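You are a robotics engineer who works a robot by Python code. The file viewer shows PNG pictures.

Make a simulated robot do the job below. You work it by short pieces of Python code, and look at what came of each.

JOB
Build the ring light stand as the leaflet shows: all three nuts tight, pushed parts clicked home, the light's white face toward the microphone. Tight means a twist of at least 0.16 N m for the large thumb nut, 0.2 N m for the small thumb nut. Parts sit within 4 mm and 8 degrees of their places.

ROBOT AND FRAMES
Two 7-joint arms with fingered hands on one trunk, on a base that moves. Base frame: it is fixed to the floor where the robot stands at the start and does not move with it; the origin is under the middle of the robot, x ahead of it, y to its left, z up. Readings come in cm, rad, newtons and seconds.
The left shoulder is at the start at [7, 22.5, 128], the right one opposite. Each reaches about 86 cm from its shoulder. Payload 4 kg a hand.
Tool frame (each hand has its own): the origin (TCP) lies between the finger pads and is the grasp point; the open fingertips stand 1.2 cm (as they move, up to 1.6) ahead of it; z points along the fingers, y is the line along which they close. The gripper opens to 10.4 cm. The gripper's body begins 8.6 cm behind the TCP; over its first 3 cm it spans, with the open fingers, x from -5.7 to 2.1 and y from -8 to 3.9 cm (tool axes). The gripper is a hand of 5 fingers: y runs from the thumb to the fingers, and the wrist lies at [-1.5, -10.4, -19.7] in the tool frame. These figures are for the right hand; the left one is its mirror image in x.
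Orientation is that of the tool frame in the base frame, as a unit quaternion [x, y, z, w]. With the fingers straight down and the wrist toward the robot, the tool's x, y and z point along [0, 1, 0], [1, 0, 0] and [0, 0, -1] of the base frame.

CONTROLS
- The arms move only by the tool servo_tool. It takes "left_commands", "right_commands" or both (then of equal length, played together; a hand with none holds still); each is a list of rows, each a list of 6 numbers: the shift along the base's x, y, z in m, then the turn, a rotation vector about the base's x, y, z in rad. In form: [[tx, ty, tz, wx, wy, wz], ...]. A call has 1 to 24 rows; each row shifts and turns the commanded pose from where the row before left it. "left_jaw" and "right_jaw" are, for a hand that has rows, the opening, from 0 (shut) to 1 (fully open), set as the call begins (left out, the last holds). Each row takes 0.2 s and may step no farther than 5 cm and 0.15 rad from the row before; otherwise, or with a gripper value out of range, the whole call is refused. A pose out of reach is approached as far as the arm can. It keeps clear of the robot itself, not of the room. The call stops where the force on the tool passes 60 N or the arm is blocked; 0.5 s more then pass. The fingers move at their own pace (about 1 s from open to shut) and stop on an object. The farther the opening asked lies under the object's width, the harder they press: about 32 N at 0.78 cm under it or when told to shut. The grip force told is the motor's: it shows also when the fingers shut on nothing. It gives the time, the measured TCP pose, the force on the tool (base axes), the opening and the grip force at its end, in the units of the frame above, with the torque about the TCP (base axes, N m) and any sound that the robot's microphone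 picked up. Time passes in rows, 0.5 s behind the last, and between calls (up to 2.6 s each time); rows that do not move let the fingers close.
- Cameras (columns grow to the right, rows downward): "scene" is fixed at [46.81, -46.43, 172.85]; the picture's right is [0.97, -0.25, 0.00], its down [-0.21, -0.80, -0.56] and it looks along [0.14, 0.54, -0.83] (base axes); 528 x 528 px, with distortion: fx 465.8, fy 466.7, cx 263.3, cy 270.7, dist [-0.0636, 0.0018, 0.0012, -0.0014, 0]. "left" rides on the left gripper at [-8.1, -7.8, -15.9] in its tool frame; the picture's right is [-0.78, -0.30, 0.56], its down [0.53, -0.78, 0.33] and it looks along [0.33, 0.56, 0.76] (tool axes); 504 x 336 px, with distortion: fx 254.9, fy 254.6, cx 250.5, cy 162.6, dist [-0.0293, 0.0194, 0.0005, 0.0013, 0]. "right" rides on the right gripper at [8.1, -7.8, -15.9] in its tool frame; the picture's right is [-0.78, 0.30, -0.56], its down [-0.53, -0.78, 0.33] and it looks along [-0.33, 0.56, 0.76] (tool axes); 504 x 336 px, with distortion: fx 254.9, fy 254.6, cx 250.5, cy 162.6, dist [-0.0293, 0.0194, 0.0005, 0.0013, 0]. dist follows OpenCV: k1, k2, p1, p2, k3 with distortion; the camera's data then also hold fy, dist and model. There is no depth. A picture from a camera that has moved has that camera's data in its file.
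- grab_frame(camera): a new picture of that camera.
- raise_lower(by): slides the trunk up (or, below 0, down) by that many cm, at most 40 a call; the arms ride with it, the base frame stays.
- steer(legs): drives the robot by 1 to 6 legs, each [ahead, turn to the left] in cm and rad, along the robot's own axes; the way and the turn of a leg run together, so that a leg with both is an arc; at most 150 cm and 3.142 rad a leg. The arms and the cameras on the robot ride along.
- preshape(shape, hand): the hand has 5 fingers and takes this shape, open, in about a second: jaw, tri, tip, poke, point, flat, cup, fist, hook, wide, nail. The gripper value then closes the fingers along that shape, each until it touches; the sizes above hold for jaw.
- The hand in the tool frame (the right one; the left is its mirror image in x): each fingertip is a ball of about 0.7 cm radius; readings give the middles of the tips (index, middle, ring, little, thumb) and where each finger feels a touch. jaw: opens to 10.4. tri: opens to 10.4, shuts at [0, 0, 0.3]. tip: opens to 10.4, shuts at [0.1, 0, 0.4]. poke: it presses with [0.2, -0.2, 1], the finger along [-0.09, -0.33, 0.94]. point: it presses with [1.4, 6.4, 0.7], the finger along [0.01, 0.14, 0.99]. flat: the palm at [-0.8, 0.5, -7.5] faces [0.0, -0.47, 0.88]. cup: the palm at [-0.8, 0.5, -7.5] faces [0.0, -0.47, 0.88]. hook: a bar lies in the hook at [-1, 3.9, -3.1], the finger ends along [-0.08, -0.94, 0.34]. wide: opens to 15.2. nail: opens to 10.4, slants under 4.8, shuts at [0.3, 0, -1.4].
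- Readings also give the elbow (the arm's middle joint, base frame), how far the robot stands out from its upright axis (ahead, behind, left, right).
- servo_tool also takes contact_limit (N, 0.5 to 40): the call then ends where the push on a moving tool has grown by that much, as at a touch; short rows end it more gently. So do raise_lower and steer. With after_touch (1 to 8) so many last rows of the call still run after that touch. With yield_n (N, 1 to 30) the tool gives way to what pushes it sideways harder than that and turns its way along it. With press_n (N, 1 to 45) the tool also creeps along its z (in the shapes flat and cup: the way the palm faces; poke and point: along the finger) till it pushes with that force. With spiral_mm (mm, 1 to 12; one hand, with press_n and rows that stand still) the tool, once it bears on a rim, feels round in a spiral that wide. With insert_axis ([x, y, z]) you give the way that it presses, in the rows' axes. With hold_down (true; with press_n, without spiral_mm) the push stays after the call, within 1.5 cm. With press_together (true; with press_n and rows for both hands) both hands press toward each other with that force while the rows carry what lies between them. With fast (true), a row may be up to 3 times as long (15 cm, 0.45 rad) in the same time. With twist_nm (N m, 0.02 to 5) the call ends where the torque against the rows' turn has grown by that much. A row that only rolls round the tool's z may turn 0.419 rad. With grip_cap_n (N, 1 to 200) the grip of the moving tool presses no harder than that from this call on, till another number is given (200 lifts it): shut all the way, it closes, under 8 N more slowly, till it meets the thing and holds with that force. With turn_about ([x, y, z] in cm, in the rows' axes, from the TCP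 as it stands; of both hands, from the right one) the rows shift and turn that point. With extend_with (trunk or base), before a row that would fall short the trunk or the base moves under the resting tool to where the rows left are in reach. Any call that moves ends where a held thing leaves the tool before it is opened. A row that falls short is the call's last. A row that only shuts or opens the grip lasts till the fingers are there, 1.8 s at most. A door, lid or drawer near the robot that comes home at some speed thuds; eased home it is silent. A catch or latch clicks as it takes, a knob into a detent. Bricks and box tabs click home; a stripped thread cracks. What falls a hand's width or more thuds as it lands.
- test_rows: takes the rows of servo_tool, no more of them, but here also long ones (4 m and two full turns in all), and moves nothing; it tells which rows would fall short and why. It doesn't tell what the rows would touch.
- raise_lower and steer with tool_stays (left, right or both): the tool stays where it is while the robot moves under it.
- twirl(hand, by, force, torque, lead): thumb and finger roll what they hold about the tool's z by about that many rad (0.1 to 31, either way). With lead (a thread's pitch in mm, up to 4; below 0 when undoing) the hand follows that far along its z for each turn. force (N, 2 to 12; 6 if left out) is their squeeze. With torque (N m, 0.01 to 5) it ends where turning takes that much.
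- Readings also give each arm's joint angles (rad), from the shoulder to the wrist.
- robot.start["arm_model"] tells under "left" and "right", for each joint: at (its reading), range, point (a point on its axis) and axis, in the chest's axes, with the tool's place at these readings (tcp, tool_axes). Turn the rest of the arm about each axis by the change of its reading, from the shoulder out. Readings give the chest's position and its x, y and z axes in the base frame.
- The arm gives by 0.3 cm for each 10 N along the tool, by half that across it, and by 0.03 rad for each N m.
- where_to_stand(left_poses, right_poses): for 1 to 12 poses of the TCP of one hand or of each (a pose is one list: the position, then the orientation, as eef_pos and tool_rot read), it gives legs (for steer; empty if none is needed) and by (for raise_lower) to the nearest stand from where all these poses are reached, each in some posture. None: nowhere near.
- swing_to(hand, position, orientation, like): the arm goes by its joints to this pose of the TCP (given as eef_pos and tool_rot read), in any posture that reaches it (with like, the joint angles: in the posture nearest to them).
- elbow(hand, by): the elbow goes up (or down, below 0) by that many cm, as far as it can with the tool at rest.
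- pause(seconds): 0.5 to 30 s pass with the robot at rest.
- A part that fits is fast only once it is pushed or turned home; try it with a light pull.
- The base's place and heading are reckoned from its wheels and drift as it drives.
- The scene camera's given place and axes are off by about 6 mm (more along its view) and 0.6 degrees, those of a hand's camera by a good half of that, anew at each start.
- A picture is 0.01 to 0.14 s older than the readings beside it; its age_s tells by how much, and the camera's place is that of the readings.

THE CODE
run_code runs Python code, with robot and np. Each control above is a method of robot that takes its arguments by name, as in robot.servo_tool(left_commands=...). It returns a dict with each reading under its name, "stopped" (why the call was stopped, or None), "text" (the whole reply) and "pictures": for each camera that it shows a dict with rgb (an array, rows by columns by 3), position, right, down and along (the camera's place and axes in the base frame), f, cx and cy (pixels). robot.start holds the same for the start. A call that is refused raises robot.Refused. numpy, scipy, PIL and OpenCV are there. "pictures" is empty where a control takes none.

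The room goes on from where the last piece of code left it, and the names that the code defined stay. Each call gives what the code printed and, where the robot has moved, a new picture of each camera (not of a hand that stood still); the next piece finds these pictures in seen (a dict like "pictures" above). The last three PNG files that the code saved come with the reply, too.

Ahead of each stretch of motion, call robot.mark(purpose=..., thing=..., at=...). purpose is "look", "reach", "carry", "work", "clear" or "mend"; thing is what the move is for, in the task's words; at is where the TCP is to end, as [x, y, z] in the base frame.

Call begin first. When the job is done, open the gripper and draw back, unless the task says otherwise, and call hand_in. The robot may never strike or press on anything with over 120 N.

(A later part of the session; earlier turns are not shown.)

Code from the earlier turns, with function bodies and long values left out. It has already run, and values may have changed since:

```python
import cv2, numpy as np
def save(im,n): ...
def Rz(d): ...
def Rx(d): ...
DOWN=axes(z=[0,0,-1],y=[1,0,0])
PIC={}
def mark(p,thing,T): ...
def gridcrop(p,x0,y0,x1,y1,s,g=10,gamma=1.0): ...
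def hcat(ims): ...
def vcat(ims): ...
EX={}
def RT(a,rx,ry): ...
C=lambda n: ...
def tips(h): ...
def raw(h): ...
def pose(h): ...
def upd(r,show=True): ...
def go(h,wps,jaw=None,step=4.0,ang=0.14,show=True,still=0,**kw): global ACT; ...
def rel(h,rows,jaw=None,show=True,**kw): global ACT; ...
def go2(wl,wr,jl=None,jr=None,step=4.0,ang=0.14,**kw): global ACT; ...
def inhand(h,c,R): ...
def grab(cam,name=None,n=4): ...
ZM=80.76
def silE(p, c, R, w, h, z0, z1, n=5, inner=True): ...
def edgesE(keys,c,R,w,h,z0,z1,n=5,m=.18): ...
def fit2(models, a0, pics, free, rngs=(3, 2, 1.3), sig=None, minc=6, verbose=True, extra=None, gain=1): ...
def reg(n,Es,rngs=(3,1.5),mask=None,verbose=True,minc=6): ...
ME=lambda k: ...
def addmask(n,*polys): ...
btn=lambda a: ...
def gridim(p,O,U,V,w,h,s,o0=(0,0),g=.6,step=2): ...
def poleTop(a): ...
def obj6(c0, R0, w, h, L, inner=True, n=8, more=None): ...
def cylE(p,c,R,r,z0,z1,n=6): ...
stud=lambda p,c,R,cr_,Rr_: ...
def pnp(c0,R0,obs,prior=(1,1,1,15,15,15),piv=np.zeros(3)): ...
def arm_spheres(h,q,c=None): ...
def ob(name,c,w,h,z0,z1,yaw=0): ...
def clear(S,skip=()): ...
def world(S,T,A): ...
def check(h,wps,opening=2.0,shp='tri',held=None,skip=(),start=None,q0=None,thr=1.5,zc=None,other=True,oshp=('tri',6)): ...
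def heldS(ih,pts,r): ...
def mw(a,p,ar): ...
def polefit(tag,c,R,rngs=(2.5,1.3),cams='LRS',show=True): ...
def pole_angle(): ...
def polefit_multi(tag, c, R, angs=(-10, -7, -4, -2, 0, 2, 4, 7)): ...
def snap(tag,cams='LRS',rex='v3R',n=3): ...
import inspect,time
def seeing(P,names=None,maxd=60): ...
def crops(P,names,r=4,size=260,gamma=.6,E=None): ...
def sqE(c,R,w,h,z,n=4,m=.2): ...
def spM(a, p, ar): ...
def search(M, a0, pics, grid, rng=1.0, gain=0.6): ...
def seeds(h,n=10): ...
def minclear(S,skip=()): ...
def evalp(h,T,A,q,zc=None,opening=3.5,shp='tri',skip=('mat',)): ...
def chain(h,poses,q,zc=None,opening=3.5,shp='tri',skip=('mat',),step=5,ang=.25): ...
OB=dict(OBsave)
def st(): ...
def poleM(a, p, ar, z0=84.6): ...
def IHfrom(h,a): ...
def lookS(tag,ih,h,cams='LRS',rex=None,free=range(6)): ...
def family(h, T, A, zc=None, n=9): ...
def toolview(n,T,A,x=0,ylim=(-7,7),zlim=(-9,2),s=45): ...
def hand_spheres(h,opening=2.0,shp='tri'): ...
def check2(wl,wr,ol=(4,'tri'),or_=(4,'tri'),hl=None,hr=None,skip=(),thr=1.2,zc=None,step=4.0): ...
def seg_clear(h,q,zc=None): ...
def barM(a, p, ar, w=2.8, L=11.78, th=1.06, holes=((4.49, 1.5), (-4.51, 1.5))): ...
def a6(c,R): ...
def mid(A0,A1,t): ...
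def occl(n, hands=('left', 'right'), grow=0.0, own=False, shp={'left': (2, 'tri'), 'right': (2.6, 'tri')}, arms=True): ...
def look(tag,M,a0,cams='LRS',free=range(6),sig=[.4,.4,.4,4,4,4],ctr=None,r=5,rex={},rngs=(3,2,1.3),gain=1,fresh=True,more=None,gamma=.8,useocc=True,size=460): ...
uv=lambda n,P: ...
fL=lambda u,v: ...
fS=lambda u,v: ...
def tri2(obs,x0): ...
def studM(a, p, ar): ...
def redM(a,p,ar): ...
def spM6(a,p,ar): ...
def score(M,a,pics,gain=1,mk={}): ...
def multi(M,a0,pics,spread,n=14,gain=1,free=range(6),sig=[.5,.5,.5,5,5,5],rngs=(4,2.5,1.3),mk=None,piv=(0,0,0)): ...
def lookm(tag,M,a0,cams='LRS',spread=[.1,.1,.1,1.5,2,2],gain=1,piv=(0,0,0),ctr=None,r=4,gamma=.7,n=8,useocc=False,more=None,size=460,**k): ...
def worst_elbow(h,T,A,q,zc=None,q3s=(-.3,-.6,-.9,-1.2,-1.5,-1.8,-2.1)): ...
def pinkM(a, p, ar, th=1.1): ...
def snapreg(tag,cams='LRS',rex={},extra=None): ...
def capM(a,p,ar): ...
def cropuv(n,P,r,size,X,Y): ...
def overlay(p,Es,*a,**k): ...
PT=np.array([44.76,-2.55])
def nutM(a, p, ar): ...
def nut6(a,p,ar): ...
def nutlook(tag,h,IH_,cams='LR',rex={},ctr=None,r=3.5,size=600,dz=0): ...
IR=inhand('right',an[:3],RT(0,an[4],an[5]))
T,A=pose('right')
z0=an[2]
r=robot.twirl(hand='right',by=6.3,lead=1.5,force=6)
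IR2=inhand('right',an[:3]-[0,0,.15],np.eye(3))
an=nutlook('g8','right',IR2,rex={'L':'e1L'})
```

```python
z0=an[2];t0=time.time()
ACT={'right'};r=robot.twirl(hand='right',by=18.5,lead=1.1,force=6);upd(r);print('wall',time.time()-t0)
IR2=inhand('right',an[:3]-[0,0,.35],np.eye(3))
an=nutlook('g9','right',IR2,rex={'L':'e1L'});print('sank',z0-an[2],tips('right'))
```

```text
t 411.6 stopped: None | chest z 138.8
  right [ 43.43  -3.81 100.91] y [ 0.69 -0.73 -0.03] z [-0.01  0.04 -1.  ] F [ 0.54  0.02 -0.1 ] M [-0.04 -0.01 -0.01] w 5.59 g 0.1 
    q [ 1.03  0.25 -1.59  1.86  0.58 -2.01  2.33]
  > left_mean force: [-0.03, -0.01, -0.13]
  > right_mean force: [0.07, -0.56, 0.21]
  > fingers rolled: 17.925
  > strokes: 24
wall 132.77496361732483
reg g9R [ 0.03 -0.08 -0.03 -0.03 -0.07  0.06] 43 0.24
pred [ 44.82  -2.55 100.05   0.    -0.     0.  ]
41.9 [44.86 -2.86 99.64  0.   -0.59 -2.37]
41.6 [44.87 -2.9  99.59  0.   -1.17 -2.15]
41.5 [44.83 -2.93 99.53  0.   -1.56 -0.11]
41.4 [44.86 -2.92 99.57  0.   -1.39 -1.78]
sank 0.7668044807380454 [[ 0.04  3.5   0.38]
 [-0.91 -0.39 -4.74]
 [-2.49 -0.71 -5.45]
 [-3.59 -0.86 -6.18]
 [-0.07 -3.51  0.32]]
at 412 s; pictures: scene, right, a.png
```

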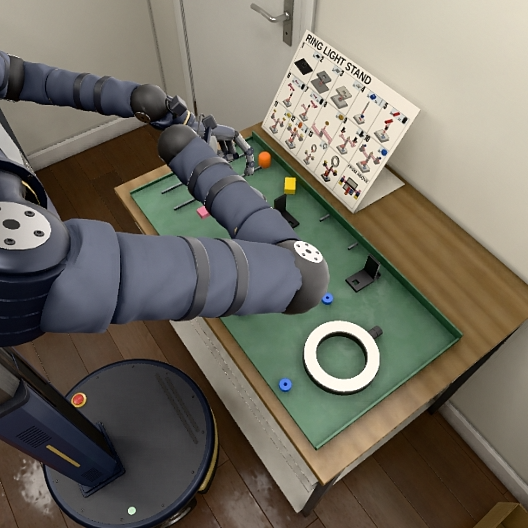

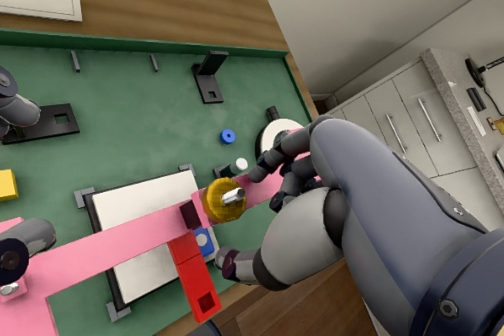

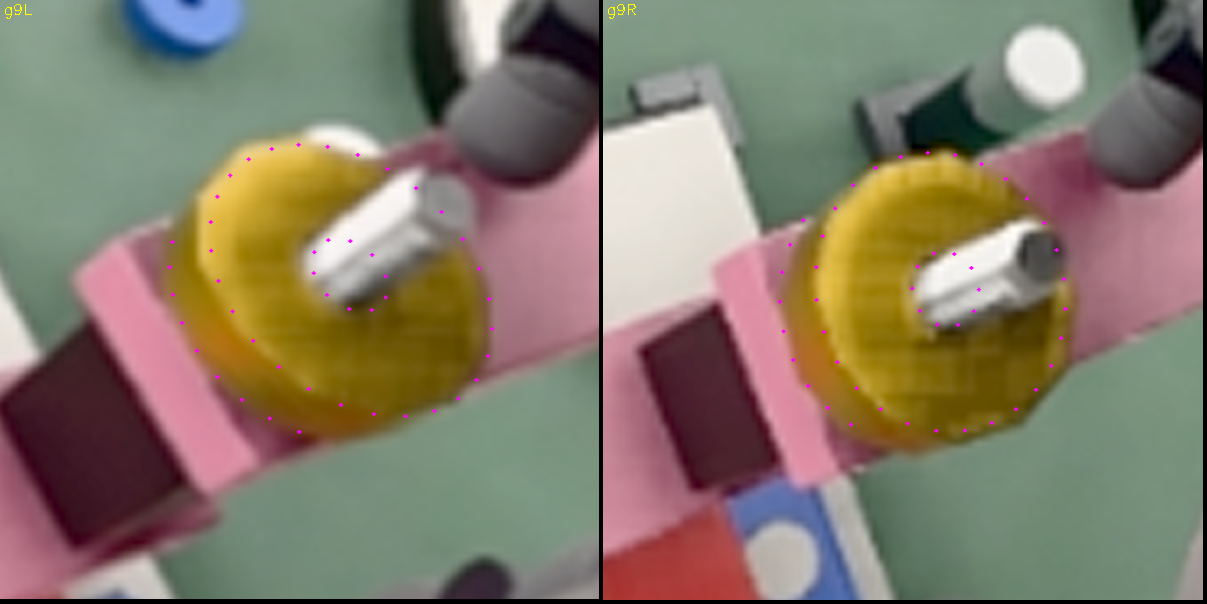

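```python
print(r['text']);print(pose('left'),raw('left'))
for n in('g7L','g8L','g9L'):
    best=multi(nut6,[44.82,-2.55,100.1,0,0,0],[n],[0,0,.3,0,0,0],n=6,free=[2],sig=[1])
save(hcat([gridcrop(PIC[n],370,180,460,280,5) for n in('g7L','g8L','g9L')]),'a.png')
save(hcat([PIC['g8L']['rgb'],PIC['g9L']['rgb']]),'b.png')
```

```text
t: 411.6
left_eef_pos: [60.47, 24.42, 102.1]
left_tool_rot: [0.536, 0.773, -0.192, 0.28]
left_wrist_force: [-0.2, -0.1, 0.1]
left_mean force: [-0.03, -0.01, -0.13]
left_moment: [-0.02, 0.01, 0.02]
left_gripper_width: 4.37
left_grasp_force: 0.0
left_shape: tri
left_fingertips: [[-0.84, 2.8, 0.42], [0.95, 3.0, 0.43], [2.51, -0.72, -5.56], [3.63, -0.87, -6.15], [0.08, -3.01, 0.37]]
left_joint angles: [0.415, 0.808, -0.897, 1.979, 0.555, -0.696, 1.272]
left_elbow: [18.53, 48.31, 117.57]
right_eef_pos: [59.16, 11.28, 100.91]
right_tool_rot: [0.852, 0.524, 0.001, -0.019]
right_wrist_force: [0.5, 0.2, -0.1]
right_mean force: [0.07, -0.56, 0.21]
right_moment: [-0.03, -0.02, -0.01]
right_gripper_width: 5.59
right_grasp_force: 0.1
right_shape: tip
right_fingertips: [[0.04, 3.5, 0.38], [-0.91, -0.39, -4.74], [-2.49, -0.71, -5.45], [-3.59, -0.86, -6.18], [-0.07, -3.51, 0.32]]
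right_joint angles: [1.028, 0.253, -1.593, 1.862, 0.576, -2.011, 2.334]
right_elbow: [59.73, -15.28, 121.78]
trunk travel left (down, up): [-88.3, 5.7]
robot x, y, heading: [17.04, 0.05, 0.348]
stands out: [55.3, 27.0, 53.1, 34.1]
chest position: [17.26, 0.13, 138.8]
chest axes: [[0.9406, 0.3395, -0.0002], [-0.3395, 0.9406, 0.0], [0.0001, 0.0001, 1.0]]
fingers rolled: 17.925
strokes: 24
(array([ 49.14,   8.1 , 102.09]), array([[-0.01,  1.  ,  0.01],
       [ 0.77,  0.01, -0.64],
       [-0.64,  0.  , -0.77]])) (array([ 49.15,   8.1 , 102.1 ]), array([[-0.01,  1.  ,  0.01],
       [ 0.77,  0.01, -0.64],
       [-0.64,  0.  , -0.77]]))
26.3 [ 44.82  -2.55 100.52   0.     0.     0.  ]
26.2 [ 44.82  -2.55 100.51   0.     0.     0.  ]
26.2 [ 44.82  -2.55 100.51   0.     0.     0.  ]
26.1 [ 44.82  -2.55 100.51   0.     0.     0.  ]
28.0 [ 44.82  -2.55 100.38   0.     0.     0.  ]
28.0 [ 44.82  -2.55 100.38   0.     0.     0.  ]
28.0 [ 44.82  -2.55 100.38   0.     0.     0.  ]
28.0 [ 44.82  -2.55 100.38   0.     0.     0.  ]
25.3 [44.82 -2.55 99.98  0.    0.    0.  ]
25.3 [44.82 -2.55 99.98  0.    0.    0.  ]
25.3 [44.82 -2.55 99.98  0.    0.    0.  ]
25.2 [44.82 -2.55 99.98  0.    0.    0.  ]
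at 412 s; pictures: a.png, b.png
```

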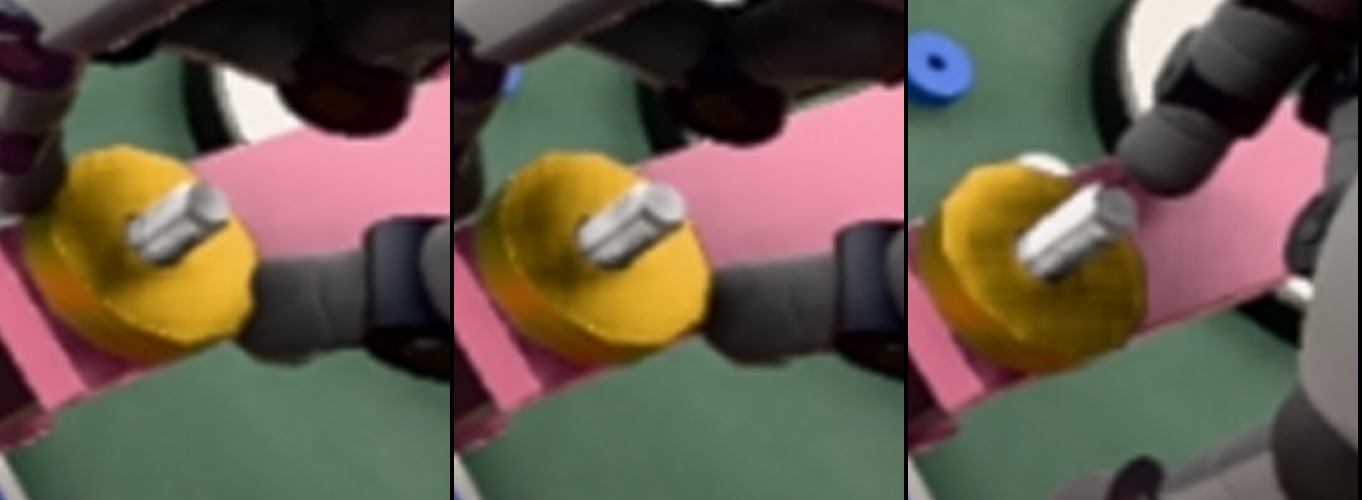

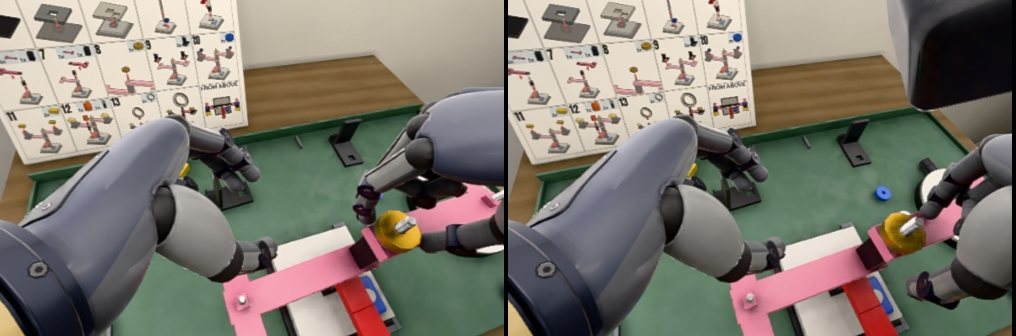

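```python
sA_=seeing([61.5,8,84],maxd=30);sB_=seeing([67,-17.9,84],maxd=31)
print([(a,b) for a,b,_ in sA_ if a[-1]!='S']);print([(a,b) for a,b,_ in sB_ if a[-1]!='S'])
save(crops([61.5,7.5,83.5],['z1R','z3R','z7R','b2R','z2L','y3R'],r=6,size=460,gamma=.5),'a.png')
save(crops([66.5,-17.9,83.5],['f3R','f1R','c2L','c1L','b2R','y6L'],r=6,size=460,gamma=.5),'b.png')
```

```text
[('u1L', 19), ('u2L', 18), ('z1R', 28), ('z2R', 20), ('z3R', 18), ('z4R', 18), ('z5R', 18), ('z6R', 18), ('z7R', 21), ('z8R', 21)]
[('b2R', 24), ('c1L', 22), ('c2L', 19), ('c3L', 29), ('f1R', 19), ('f2R', 17), ('f3R', 17)]
at 412 s; pictures: a.png, b.png
```

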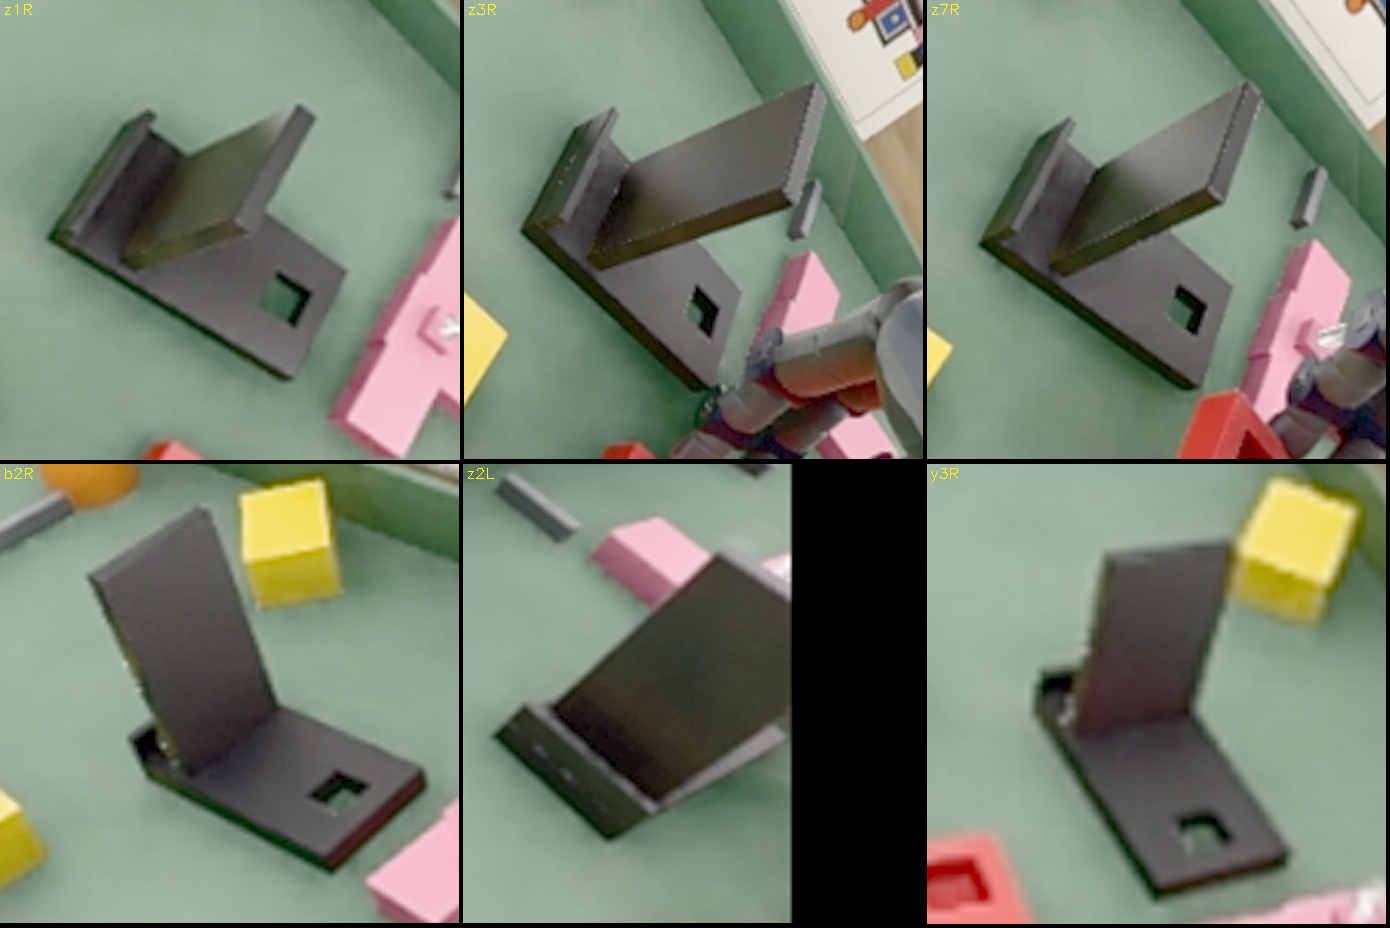

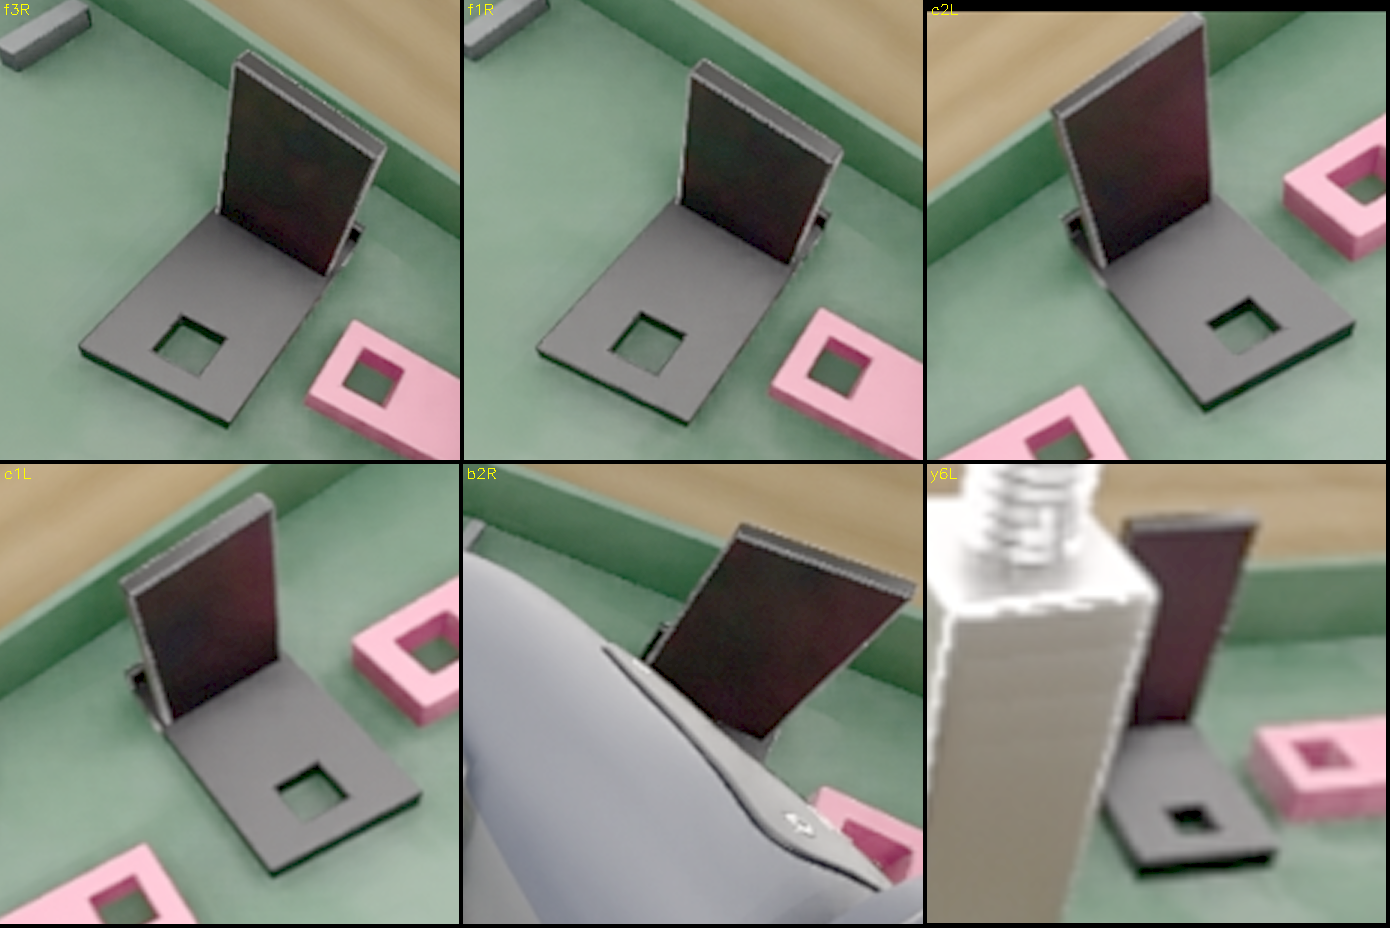

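```python
PB=[66.5,-17.9,83.5];PA=[61.5,7.5,83.5]
def tp(obs,P,r=6,size=460):
    X,e=tri2([(n,cropuv(n,P,r,size,x%464,y%464)) for n,x,y in obs],P);print(X,round(e,2));return X
print('B');tp([('f3R',80,348),('c2L',1205,404)],PB);tp([('f3R',228,423),('c2L',1354,323)],PB)
tp([('f3R',219,211),('c2L',1105,267)],PB);tp([('f3R',327,276),('c2L',1212,199)],PB)
tp([('f3R',235,64),('c2L',1058,115)],PB);tp([('f3R',375,158),('c2L',1203,24)],PB);tp([('f3R',248,52),('c2L',1052,106)],PB)
tp([('f3R',183,315),('c2L',1207,324)],PB);tp([('f3R',200,377),('c2L',1281,328)],PB)
print('A');tp([('z1R',292,377),('b2R',331,858)],PA);tp([('z1R',346,271),('b2R',424,769)],PA);tp([('z1R',251,233),('b2R',100,583)],PA);tp([('z1R',316,117),('b2R',210,511)],PA)
tp([('z1R',50,238),('z3R',522,230),('z2L',610,840)],PA);tp([('z1R',152,111),('z3R',613,108),('z2L',522,706)],PA)
```

```text
B
[ 62.63 -16.52  81.31] 0.59
[ 62.58 -20.39  81.31] 0.31
[ 67.98 -16.77  81.5 ] 0.72
[ 68.09 -20.31  81.33] 0.18
[ 67.99 -16.77  87.35] 0.42
[ 67.94 -20.24  87.3 ] 0.79
[ 68.4  -16.8   87.41] 0.37
[ 64.61 -17.85  81.38] 0.82
[ 63.38 -19.13  81.32] 0.23
A
[60.1   3.02 81.2 ] 0.16
[63.88  3.27 81.33] 0.01
[59.86  8.33 87.38] 0.13
[63.34  8.56 87.41] 0.09
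[59.58 10.33 80.8 ] 0.41
[63.5  10.54 82.15] 0.84
at 412 s; pictures: none, as the robot has not moved
```

```python
BD=[3.85,-1.4,5.9,.55,4.0,.5,3.5,6.6,1.25]
def brM(a,p,ar):
    # origin: lower mouth of the hole, +y toward the upright; a[6:] = w,y0,y1,tb,yu,tu,wu,hu,hole
    d=a[6:] if len(a)>6 else BD;dr=ar[6:] if len(ar)>6 else BD
    w,y0,y1,tb,yu,tu,wu,hu,ho=d;R=RT(*a[3:6]);Rr=RT(*ar[3:6]);c=a[:3];E=[]
    cam=Rr.T@(p['position']-ar[:3])
    k=[kk for kk in silE(p,ar[:3]+Rr@[0,(dr[1]+dr[2])/2,0],Rr,dr[0],dr[2]-dr[1],0,dr[3],inner=True) if kk[0]!=2 and not(kk[0]==0 and kk[1]==1 and kk[2]==1)]
    E+=[edgesE([kk],c+R@[0,(y0+y1)/2,0],R,w,y1-y0,0,tb,n=(9 if kk[0]==1 else 5),m=.08) for kk in k]
    k=[kk for kk in silE(p,ar[:3]+Rr@[0,dr[4]+dr[5]/2,0],Rr,dr[6],dr[5],dr[3],dr[7],inner=True) if kk[0]==2 or kk[2]==1]
    E+=[edgesE([kk],c+R@[0,yu+tu/2,0],R,wu,tu,tb,hu,n=(8 if kk[0]==2 else 5 if kk[0]==0 else 1),m=(.1 if kk[0]!=1 else .5)) for kk in k]
    E.append(sqE(c,R,ho,ho,tb,3,.25));E=np.vstack(E)
    # drop points that the upright hides
    def hidden(a_,d_):
        return None
    return E
aB=fit2(brM,np.r_[64.0,-18.48,ZM,-90.7,0,0,BD],['f3R','f1R','c2L','c1L'],[0,1,3,6,7,9,10,11,12,13,14],gain=.6,rngs=(3,2,1.2),sig=[.3,.3,3]+[.2]*8)
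BD=list(aB[6:]);aB=aB[:6]
aA_=fit2(brM,np.r_[61.9,4.55,ZM,3.8,0,0],['z1R','b2R','y3R','z7R'],[0,1,3],gain=.6,rngs=(3,2,1.2),sig=[.3,.3,3])
save(vcat([crops(PB,['f3R','c2L','c1L'],r=6,size=460,gamma=.5,E=lambda p:brM(aB,p,aB)),crops(PA,['z1R','b2R','y3R'],r=6,size=460,gamma=.5,E=lambda p:brM(aA_,p,aA_))]),'a.png')
def setbr(name,a):
    R=Rz(a[3]);ob(name,a[:3]+R@[0,2.25,0],3.9,7.4,a[2],a[2]+.6,a[3]);ob(name+'u',a[:3]+R@[0,4.25,0],3.5,.55,a[2],a[2]+6.65,a[3]);ob(name+'l',a[:3]+R@[0,5.75,0],3.9,.35,a[2],a[2]+1.45,a[3])
setbr('brA',aA_);setbr('brB',aB)
for k in('ring',):OB.pop(k)
for i in range(12):
    t=np.radians(30*i);ob('ring%d'%i,np.array([49.12,-30.78])+6.6*np.array([np.cos(t),np.sin(t)]),2.55,4.0,ZM,82.9,30*i)
ob('ringstub',(58.3,-30.8),3.6,2.0,ZM,82.9);ob('nutB',(36,-29),2.3,2.3,ZM,82);ob('nutL',PT,3.1,3.1,99.6,101)
```

```text
fit [ 63.93 -18.41  80.76 -90.69   0.     0.     3.85  -1.36   5.9    0.71   4.06   0.66   3.38   6.51   1.32] n [71, 61, 56, 63] med [0.27, 0.22, 0.37, 0.23]
fit [61.78  4.38 80.76  3.22  0.    0.  ] n [73, 73, 73, 68] med [0.51, 0.43, 0.26, 0.41]
at 412 s; pictures: a.png
```

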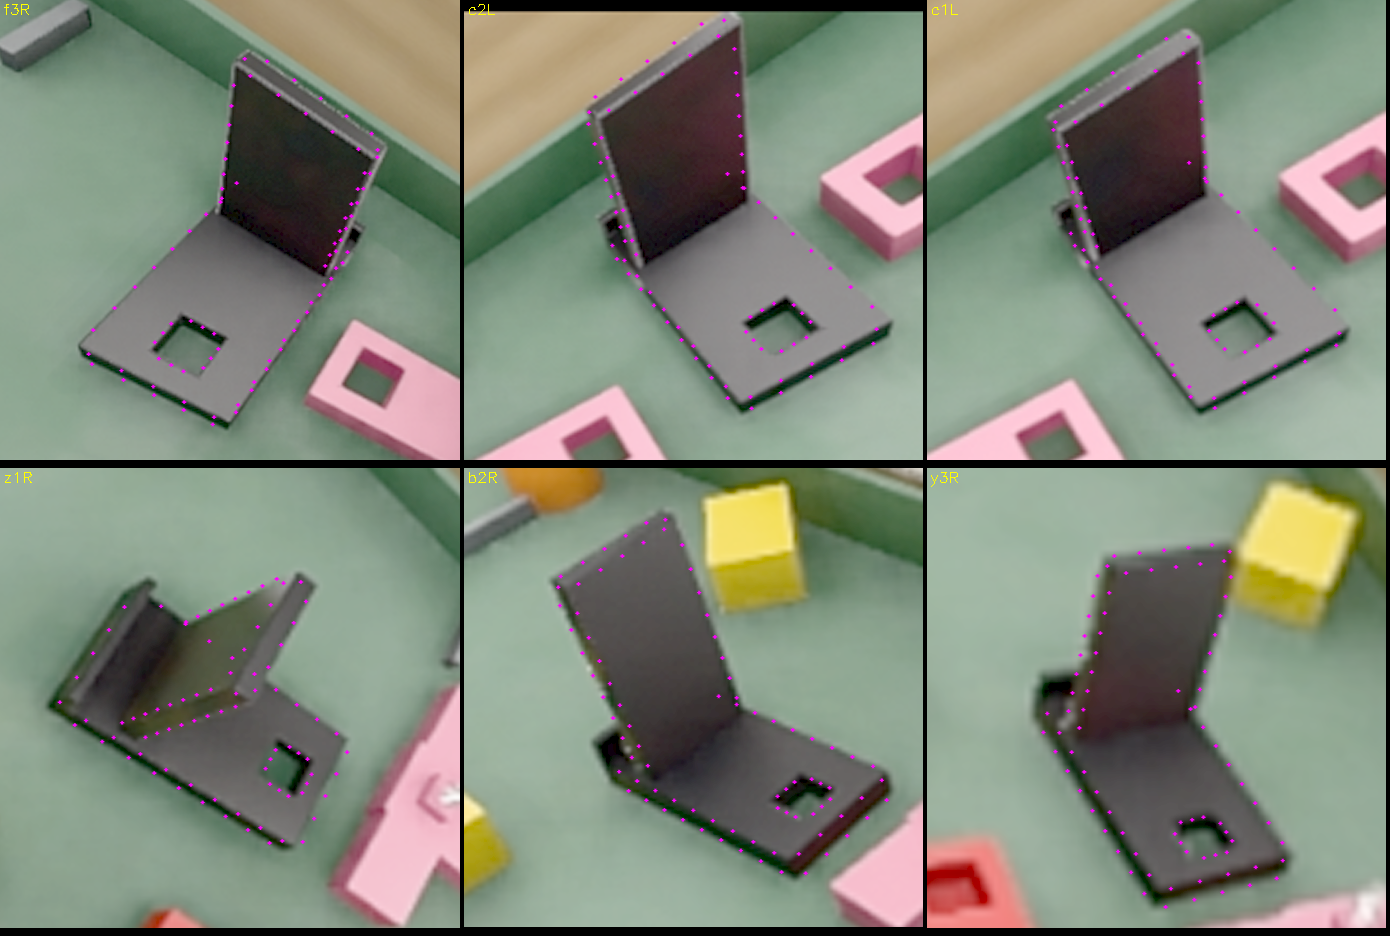

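```python
BD=[3.85,-1.4,5.9,.55,4.0,.48,3.5,6.6,1.27]
aB=fit2(brM,aB,['f3R','f1R','c2L','c1L'],[0,1,3],gain=.6,rngs=(2,1.2),sig=[.3,.3,3])
aA_=fit2(brM,aA_,['z1R','b2R','y3R','z7R'],[0,1,3],gain=.6,rngs=(2,1.2),sig=[.3,.3,3]);setbr('brA',aA_);setbr('brB',aB)
SR=np.array([44.8,-15.1,99.55]);SL=np.array([44.35,10.0,94.3])
def brgrasp(side,lean,hz=5.5):
    # tool pose in the bracket's frame; side +1: thumb on the hole side
    A=Rz(90*side)@Rx(lean)@DOWN;return np.array([0,4.24,hz])-A@[0,-.1,.35],A
def hp(a,g):
    R=RT(*a[3:6]);return a[:3]+R@g[0],R@g[1]
t0=time.time()
for side in(1,-1):
  for lean in(-25,0,25,45):
    g=brgrasp(side,lean);P0=hp(aB,g);P1=hp(np.r_[SR+[0,0,3.5],90,0,0],g);P2=hp(np.r_[SR,90,0,0],g)
    for zc in(128,138,144):
      out=[]
      for nm,P in(('pick',P0),('place',P1)):
        b=[]
        for q in seeds('right',5):
            q,e,mg,hc,ac,el=evalp('right',*P,q,zc,skip=('mat','brBu'))
            if e<.1:b.append((round(min(mg,.4)+min(ac[0],2)*.1,2),round(mg,2),ac,q,el.round()))
        out.append(max(b,key=lambda o:o[0])[1:] if b else None)
      if out[0] and out[1]:print(side,lean,zc,'\n   ',out[0],'\n   ',out[1])
print(time.time()-t0)
```

```text
fit [ 63.97 -18.41  80.76 -90.94   0.     0.  ] n [69, 62, 61, 71] med [0.68, 0.68, 0.38, 0.45]
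fit [61.87  4.5  80.76  3.86  0.    0.  ] n [73, 71, 70, 76] med [0.31, 0.45, 0.28, 0.38]
1 -25 128 
    (np.float64(0.73), (3.7, 'studR'), array([ 1.14,  0.33, -1.57,  1.09,  0.46, -1.2 ,  0.96]), array([ 36., -31., 115.])) 
    (np.float64(0.42), (22.1, 'studR'), array([ 1.7 ,  0.83, -1.76,  1.77,  2.39, -1.58, -2.4 ]), array([ 31., -46., 131.]))
1 -25 138 
    (np.float64(0.54), (5.5, 'studR'), array([ 1.09,  0.14, -1.85,  0.69,  0.55, -0.9 ,  1.1 ]), array([ 36., -25., 122.])) 
    (np.float64(0.54), (22.1, 'studR'), array([ 1.66,  0.76, -2.02,  1.71, -0.79,  1.37,  0.55]), array([ 32., -44., 139.]))
1 0 128 
    (np.float64(0.92), (6.8, 'pinkRT'), array([ 1.06,  0.52, -1.37,  1.2 ,  0.66, -0.9 ,  0.93]), array([ 33., -37., 114.])) 
    (np.float64(0.2), (22.3, 'studR'), array([ 1.65,  0.63, -1.65,  1.73, -0.93,  1.81,  1.16]), array([ 35., -40., 130.]))
1 0 138 
    (np.float64(0.77), (7.4, 'pinkRT'), array([ 1.1 ,  0.37, -1.79,  0.87,  0.75, -0.55,  1.13]), array([ 35., -32., 123.])) 
    (np.float64(0.15), (22.2, 'studR'), array([ 1.25,  0.61, -1.43,  1.69, -1.25,  1.86,  1.15]), array([ 34., -40., 129.]))
1 0 144 
    (np.float64(0.44), (7.3, 'pinkRT'), array([ 0.97,  0.18, -1.73,  0.47,  0.87, -0.38,  0.9 ]), array([ 34., -27., 125.])) 
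    (np.float64(0.12), (22.2, 'studR'), array([ 1.05,  0.57, -1.32,  1.62,  1.7 , -1.88, -2.06]), array([ 33., -39., 130.]))
1 25 128 
    (np.float64(1.03), (11.0, 'pinkRT'), array([ 0.98,  0.63, -1.29,  1.13,  1.19, -0.54,  0.64]), array([ 31., -40., 113.])) 
    (np.float64(0.03), (19.6, 'stud'), array([ 1.69,  0.39, -1.78,  1.62, -0.96,  1.98,  1.43]), array([ 38., -33., 131.]))
1 25 138 
    (np.float64(0.69), (10.6, 'pinkRT'), array([ 0.84,  0.42, -1.16,  0.73,  1.43, -0.4 ,  0.16]), array([ 31., -34., 118.])) 
    (np.float64(0.2), (19.6, 'stud'), array([ 1.85,  0.16, -2.36,  1.55, -0.77,  1.52,  1.12]), array([ 39., -26., 146.]))
1 45 128 
    (np.float64(0.56), (12.2, 'ring11'), array([ 1.24,  0.6 , -2.01,  0.93,  0.22,  0.33,  2.3 ]), array([ 34., -40., 118.])) 
    (np.float64(0.03), (15.4, 'stud'), array([ 1.83,  0.13, -2.13,  1.5 ,  2.31, -1.98, -1.67]), array([ 39., -25., 135.]))
37.47448253631592
at 412 s; pictures: none, as the robot has not moved
```

```python
gA=brgrasp(-1,0);PAk=hp(aA_,gA)
NC=np.array([44.81,-2.55])
AT=Rz(18)@DOWN;GT=np.r_[NC,101.1]-AT@[0,-.12,0]
T0,A0=pose('right');TL0,AL0=pose('left')
wl=[([56,11,99],mid(AL0,PAk[1],.5)),(PAk[0]+[0,0,4.5],PAk[1])]
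wr=[(GT+[-.3,-.2,.3],mid(A0,AT,.25)),(GT+[0,0,.2],mid(A0,AT,.8)),(GT,AT)]
q=check2(wl,wr,(4,'tri'),(5.6,'tip'),skip=('mat',),thr=1.5)
check('left',[PAk],3,start=wl[-1],q0=q['left'],other=False)
```

```text
n 12 between (np.float64(0.7), 1)
  left err 0.00 q [ 0.98  0.23 -1.16  0.65  1.69 -1.06 -1.4 ] elbow [ 35.  28. 121.]
  right err 0.00 q [ 1.27  0.51 -1.86  2.04  0.45 -1.22  1.52] elbow [ 35. -37. 129.]
     ('right', 'stud') (1.2, 11, [-0.9, 0.5, -3.9])
     ('right', 'pinkR') (0.3, 0, [0.1, 3.4, 0.4])
     ('right', 'nutL') (0.4, 2, [0.1, 3.4, 0.4])
left n 3 ik err 0.00 q [ 1.    0.03 -1.09  0.18  1.76 -1.06 -1.72] margin 0.15 j 4 other arm 99.0 elbow [ 35.49  21.55 121.7 ]
    brAu 1.1 at 2 [0.0, -2.2, 0.3]
at 412 s; pictures: none, as the robot has not moved
```

```python
mark('mend','large thumb nut',GT)
r=go2(wl,wr,jl=.3,jr=.5)
snapreg('h1','LR')
T,A=pose('right')
an=multi(nut6,[*NC,99.98,0,0,0],['h1R'],[.1,.1,0,0,0,0],n=4,free=[0,1],sig=[.4,.4])
p=C('h1R');print('nut in tool (cam)',PIC['h1R']['tool'][1].T@(an[:3]-PIC['h1R']['tool'][0]),EX['h1R'],tips('right'))
save(crops(an[:3],['h1R'],r=4,size=500,gamma=1,E=lambda p:nut6(an,p,an)),'a.png')
```

```text
t 414.5 stopped: None | chest z 138.82
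  left [61.57  8.62 91.06] y [ 0.07 -1.    0.  ] z [-0. -0. -1.] F [-0.31 -0.85 -0.4 ] M [ 0.01 -0.    0.01] w 3.22 g 0.1 
    q [ 0.99  0.25 -1.22  0.65  1.75 -1.04 -1.41]
  right [ 44.92  -2.52 101.12] y [0.95 0.31 0.  ] z [ 0. -0. -1.] F [-0.03  0.22 -0.3 ] M [ 0.04 -0.05 -0.01] w 5.18 g 0.2 
    q [ 1.33  0.49 -1.94  2.05  0.46 -1.19  1.59]
  > left joints allow a turn about the tool's z of: [0.175, -0.524]
  > right joints allow a turn about the tool's z of: [1.745, -1.047]
reg h1L [-0.   -0.04 -0.08  0.04  0.14  0.06] 58 0.22
reg h1R [ 0.01  0.03 -0.05  0.09 -0.09  0.11] 71 0.13
27.3 [44.9  -2.6  99.98  0.    0.    0.  ]
27.2 [44.9  -2.6  99.98  0.    0.    0.  ]
26.4 [44.89 -2.6  99.98  0.    0.    0.  ]
26.4 [44.9  -2.6  99.98  0.    0.    0.  ]
nut in tool (cam) [-0.1  -0.05  1.15] [ 0.01  0.03 -0.05  0.09 -0.09  0.11] [[ 0.1   3.34  0.37]
 [-0.91 -0.39 -4.74]
 [-2.49 -0.71 -5.45]
 [-3.59 -0.86 -6.18]
 [ 0.08 -3.4   0.23]]
at 415 s; pictures: scene, right, left, a.png
```

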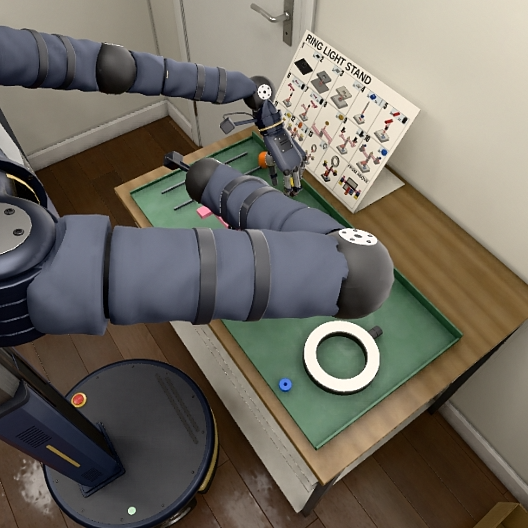

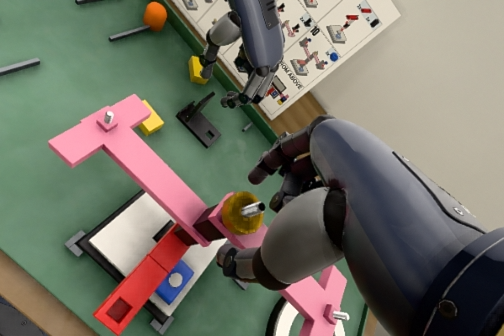

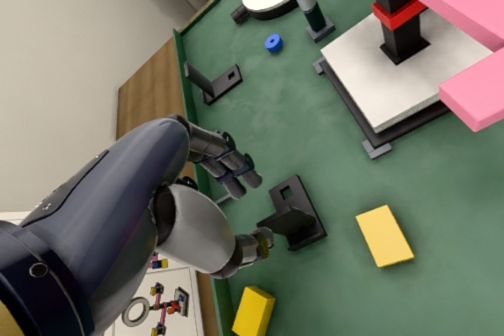

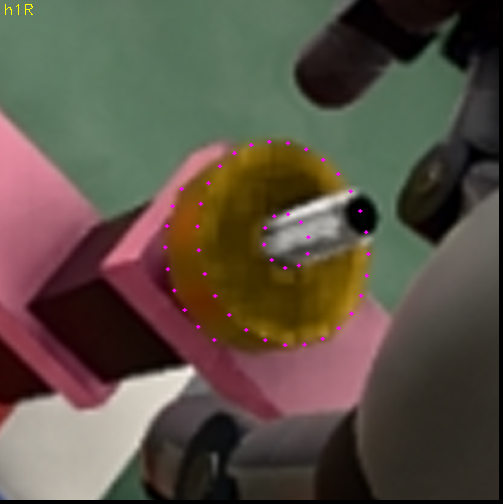

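```python
mark('work','large thumb nut',GT-[0,0,.4])
def nutz(tag,h,cxy,z0):
    k=h[0].upper();snapreg(tag,k)
    a=multi(nut6,[*cxy,z0,0,0,0],[tag+k],[0,0,.2,0,0,0],n=4,free=[2],sig=[1])
    save(crops(a[:3],[tag+k],r=4,size=500,gamma=1,E=lambda p:nut6(a,p,a)),'a.png');return a
ACT={'right'};r=robot.twirl(hand='right',by=7.4,lead=1.4,force=6);upd(r)
an=nutz('h2','right',(44.9,-2.6),99.8)
```

```text
t 458.4 stopped: it turns too hard, or the strokes slip, at about 0.44 N m | chest z 138.82
  right [ 43.96  -2.54 100.81] y [0.97 0.23 0.01] z [ 0.01  0.01 -1.  ] F [1.9  1.12 0.3 ] M [-0.02 -0.05  0.02] w 3.71 g 0.0 
    q [ 1.07  0.52 -1.68  2.06  0.36 -1.36  1.46]
  > left_mean force: [-0.13, -0.05, 0.04]
  > right_mean force: [-0.03, 1.06, 0.01]
  > right_touch: [[0.12, 2.21, 0.41], -, -, -, -]
  > fingers rolled: 3.316
  > strokes: 6
  > stopped: it turns too hard, or the strokes slip, at about 0.44 N m
reg h2R [ 0.12  0.02 -0.08  0.03 -0.    0.05] 75 0.11
18.1 [44.9  -2.6  99.85  0.    0.    0.  ]
18.0 [44.9  -2.6  99.85  0.    0.    0.  ]
18.0 [44.9  -2.6  99.85  0.    0.    0.  ]
18.0 [44.9  -2.6  99.85  0.    0.    0.  ]
at 458 s; pictures: scene, right, a.png
```

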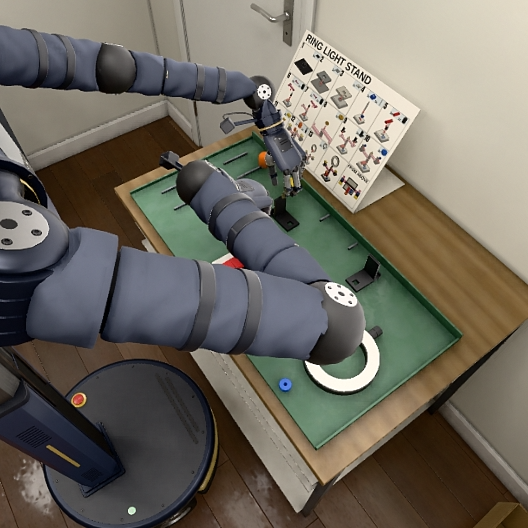

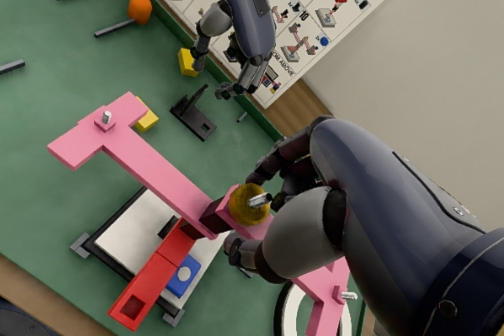

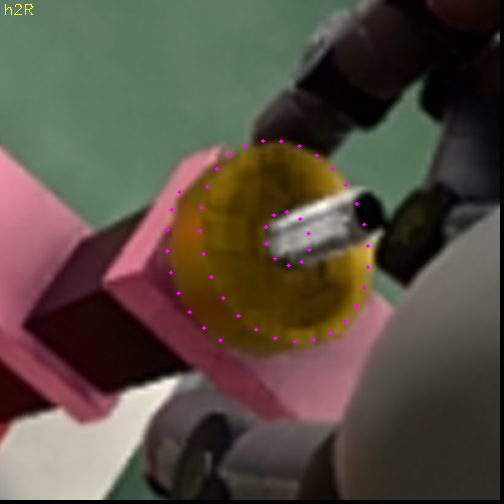

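```python
print(r['text'][-400:])
grab('right','h2R',6);reg('h2R',st(),rngs=(2,1.2))
cp=fit2(capM,[44.8,-2.55,102.99,.31],['h2R'],[0,1],rngs=(4,2,1.2),sig=[.3,.3])
for n in('h1R','h2R'):
    aBp=multi(pinkM,[44.8,-2.55,98.42,180,1,0],[n],[0,0,.2,1.5,2,0],n=8,free=[2,3,4],sig=[.5,4,4])
    aAp=multi(pinkM,[44.78,-2.53,93.3,1.5,-1,0],[n],[0,0,.2,1.5,2,0],n=8,free=[2,3,4],sig=[.5,4,4])
    a=fit2(nutM,[44.85,-2.57,99.85,0,0,0,1.57,1.0,0],[n],[0,1,2,7],rngs=(3,2,1.2),sig=[.05,.05,.5,.3],gain=.7)
save(hcat([overlay(C('h2R'),[nutM(a,C('h2R'),a),pinkM(aBp,C('h2R'),aBp),capM(cp,0,0)],8,box=(195,165,285,255),gamma=.7),gridcrop(PIC['h2R'],195,165,285,255,7.5,gamma=.6)]),'a.png')
```

```text
1.365, 1.463]
right_elbow: [60.99, -23.75, 124.69]
trunk travel left (down, up): [-88.3, 5.7]
robot x, y, heading: [17.04, 0.05, 0.35]
stands out: [67.7, 27.0, 36.2, 43.5]
chest position: [17.29, 0.14, 138.82]
chest axes: [[0.9406, 0.3396, -0.0004], [-0.3396, 0.9406, -0.0001], [0.0004, 0.0002, 1.0]]
fingers rolled: 3.316
strokes: 6
stopped: it turns too hard, or the strokes slip, at about 0.44 N m
reg h2R [ 0.12  0.02 -0.09  0.03 -0.02  0.04] 78 0.13
fit [ 44.75  -2.62 102.99   0.31] n [16] med [0.43]
30.6 [ 44.8   -2.55  98.69 182.81   3.51   0.  ]
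30.6 [ 44.8   -2.55  98.69 182.81   3.51   0.  ]
30.2 [ 44.8   -2.55  98.67 182.81   3.43   0.  ]
30.2 [ 44.8   -2.55  98.67 182.81   3.42   0.  ]
58.2 [44.78 -2.53 93.47  1.9  -1.11  0.  ]
58.2 [44.78 -2.53 93.47  1.9  -1.11  0.  ]
58.2 [44.78 -2.53 93.47  1.9  -1.12  0.  ]
58.2 [44.78 -2.53 93.47  1.9  -1.13  0.  ]
fit [ 44.84  -2.59 100.09   0.     0.     0.     1.57   0.99   0.  ] n [32] med [0.3]
27.7 [ 44.8   -2.55  98.6  182.36   3.1    0.  ]
27.7 [ 44.8   -2.55  98.6  182.36   3.1    0.  ]
27.7 [ 44.8   -2.55  98.6  182.36   3.09   0.  ]
27.7 [ 44.8   -2.55  98.6  182.36   3.1    0.  ]
60.1 [44.78 -2.53 93.29  2.08 -0.55  0.  ]
60.1 [44.78 -2.53 93.28  2.08 -0.5   0.  ]
60.1 [44.78 -2.53 93.28  2.08 -0.5   0.  ]
60.1 [44.78 -2.53 93.28  2.09 -0.49  0.  ]
fit [ 44.8   -2.61 100.01   0.     0.     0.     1.57   0.99   0.  ] n [29] med [0.29]
at 458 s; pictures: a.png
```

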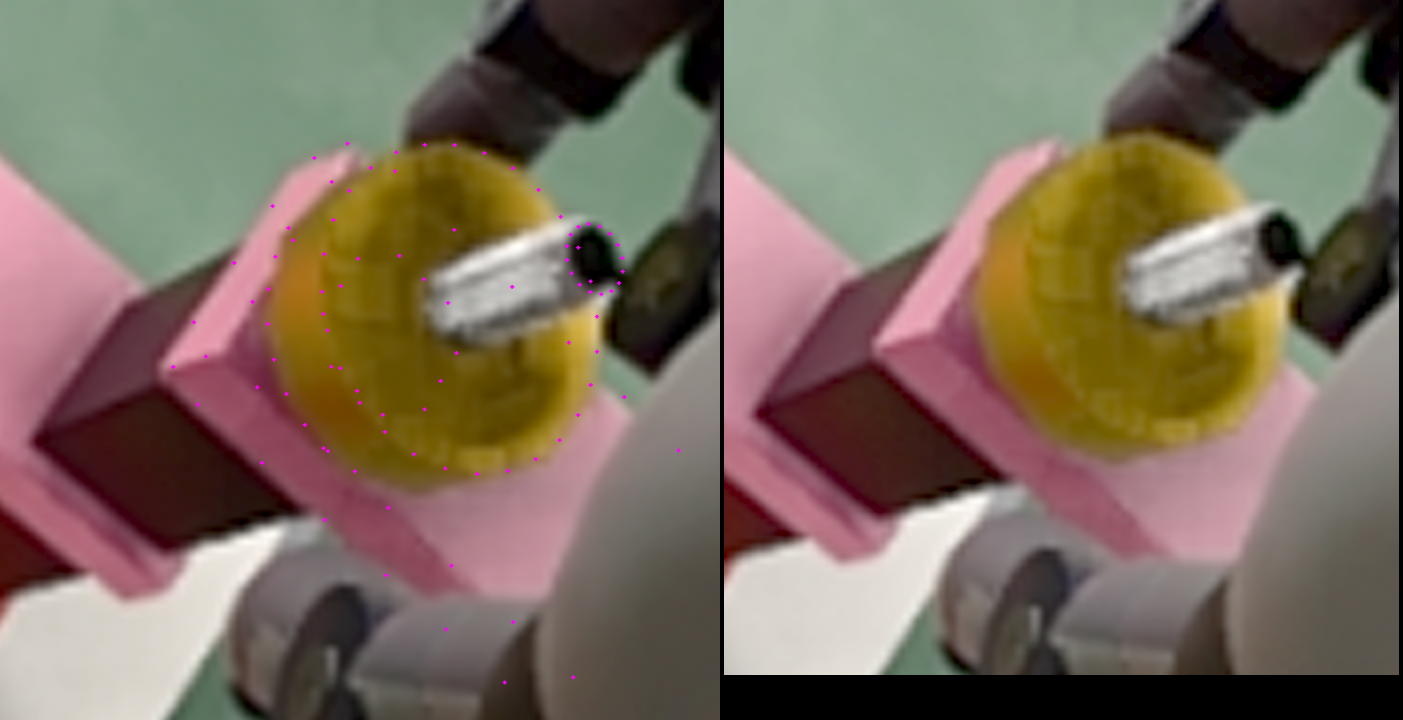

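```python
NC=np.array([44.83,-2.58])
def centre_pose(yaw,z,C_=None):
    A=Rz(yaw)@DOWN;return np.r_[NC if C_ is None else C_,z]-A@[0,-.12,0],A
T0,A0=pose('right')
G1,A1=centre_pose(100,101.12);G0,_=centre_pose(20,101.15)
mark('work','large thumb nut',G1)
r=go('right',[(G0,Rz(22)@DOWN),(G1,A1)],jaw=.44)
snapreg('h3','R')
a=fit2(nutM,[*NC,100.0,0,0,0,1.57,1.0,0],['h3R'],[0,1],rngs=(4,2,1.2),sig=[.4,.4],gain=.7)
Tt,At=PIC['h3R']['tool'];EXs=EX.pop('h3R');a_=fit2(nutM,a,['h3R'],[0,1],rngs=(4,2,1.2),sig=[.4,.4],gain=.7);EX['h3R']=EXs
print('nut in tool',At.T@(a_[:3]-Tt),tips('right'))
save(crops(a[:3],['h3R'],r=4,size=600,gamma=.7,E=lambda p:nutM(a,p,a)),'a.png')
```

```text
t 461.3 stopped: None | chest z 138.61
  right [ 44.79  -2.51 101.13] y [-0.17  0.98 -0.  ] z [-0. -0. -1.] F [-0.03  0.22  0.  ] M [-0.    0.02 -0.01] w 4.62 g 0.0 
    q [ 1.43  0.54 -1.94  1.68  1.93 -0.66 -0.89]
  > right joints allow a turn about the tool's z of: [0.175, -2.618]
reg h3R [-0.07  0.01 -0.12 -0.08  0.16 -0.07] 53 0.11
fit [ 44.76  -2.45 100.     0.     0.     0.     1.57   1.     0.  ] n [33] med [0.33]
fit [ 44.92  -2.36 100.     0.     0.     0.     1.57   1.     0.  ] n [33] med [0.29]
nut in tool [-0.18  0.15  1.12] [[ 0.02  2.94  0.42]
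 [-0.84 -0.39 -4.68]
 [-2.5  -0.67 -5.57]
 [-3.57 -0.85 -6.26]
 [-0.06 -3.12  0.31]]
at 461 s; pictures: scene, right, a.png
```

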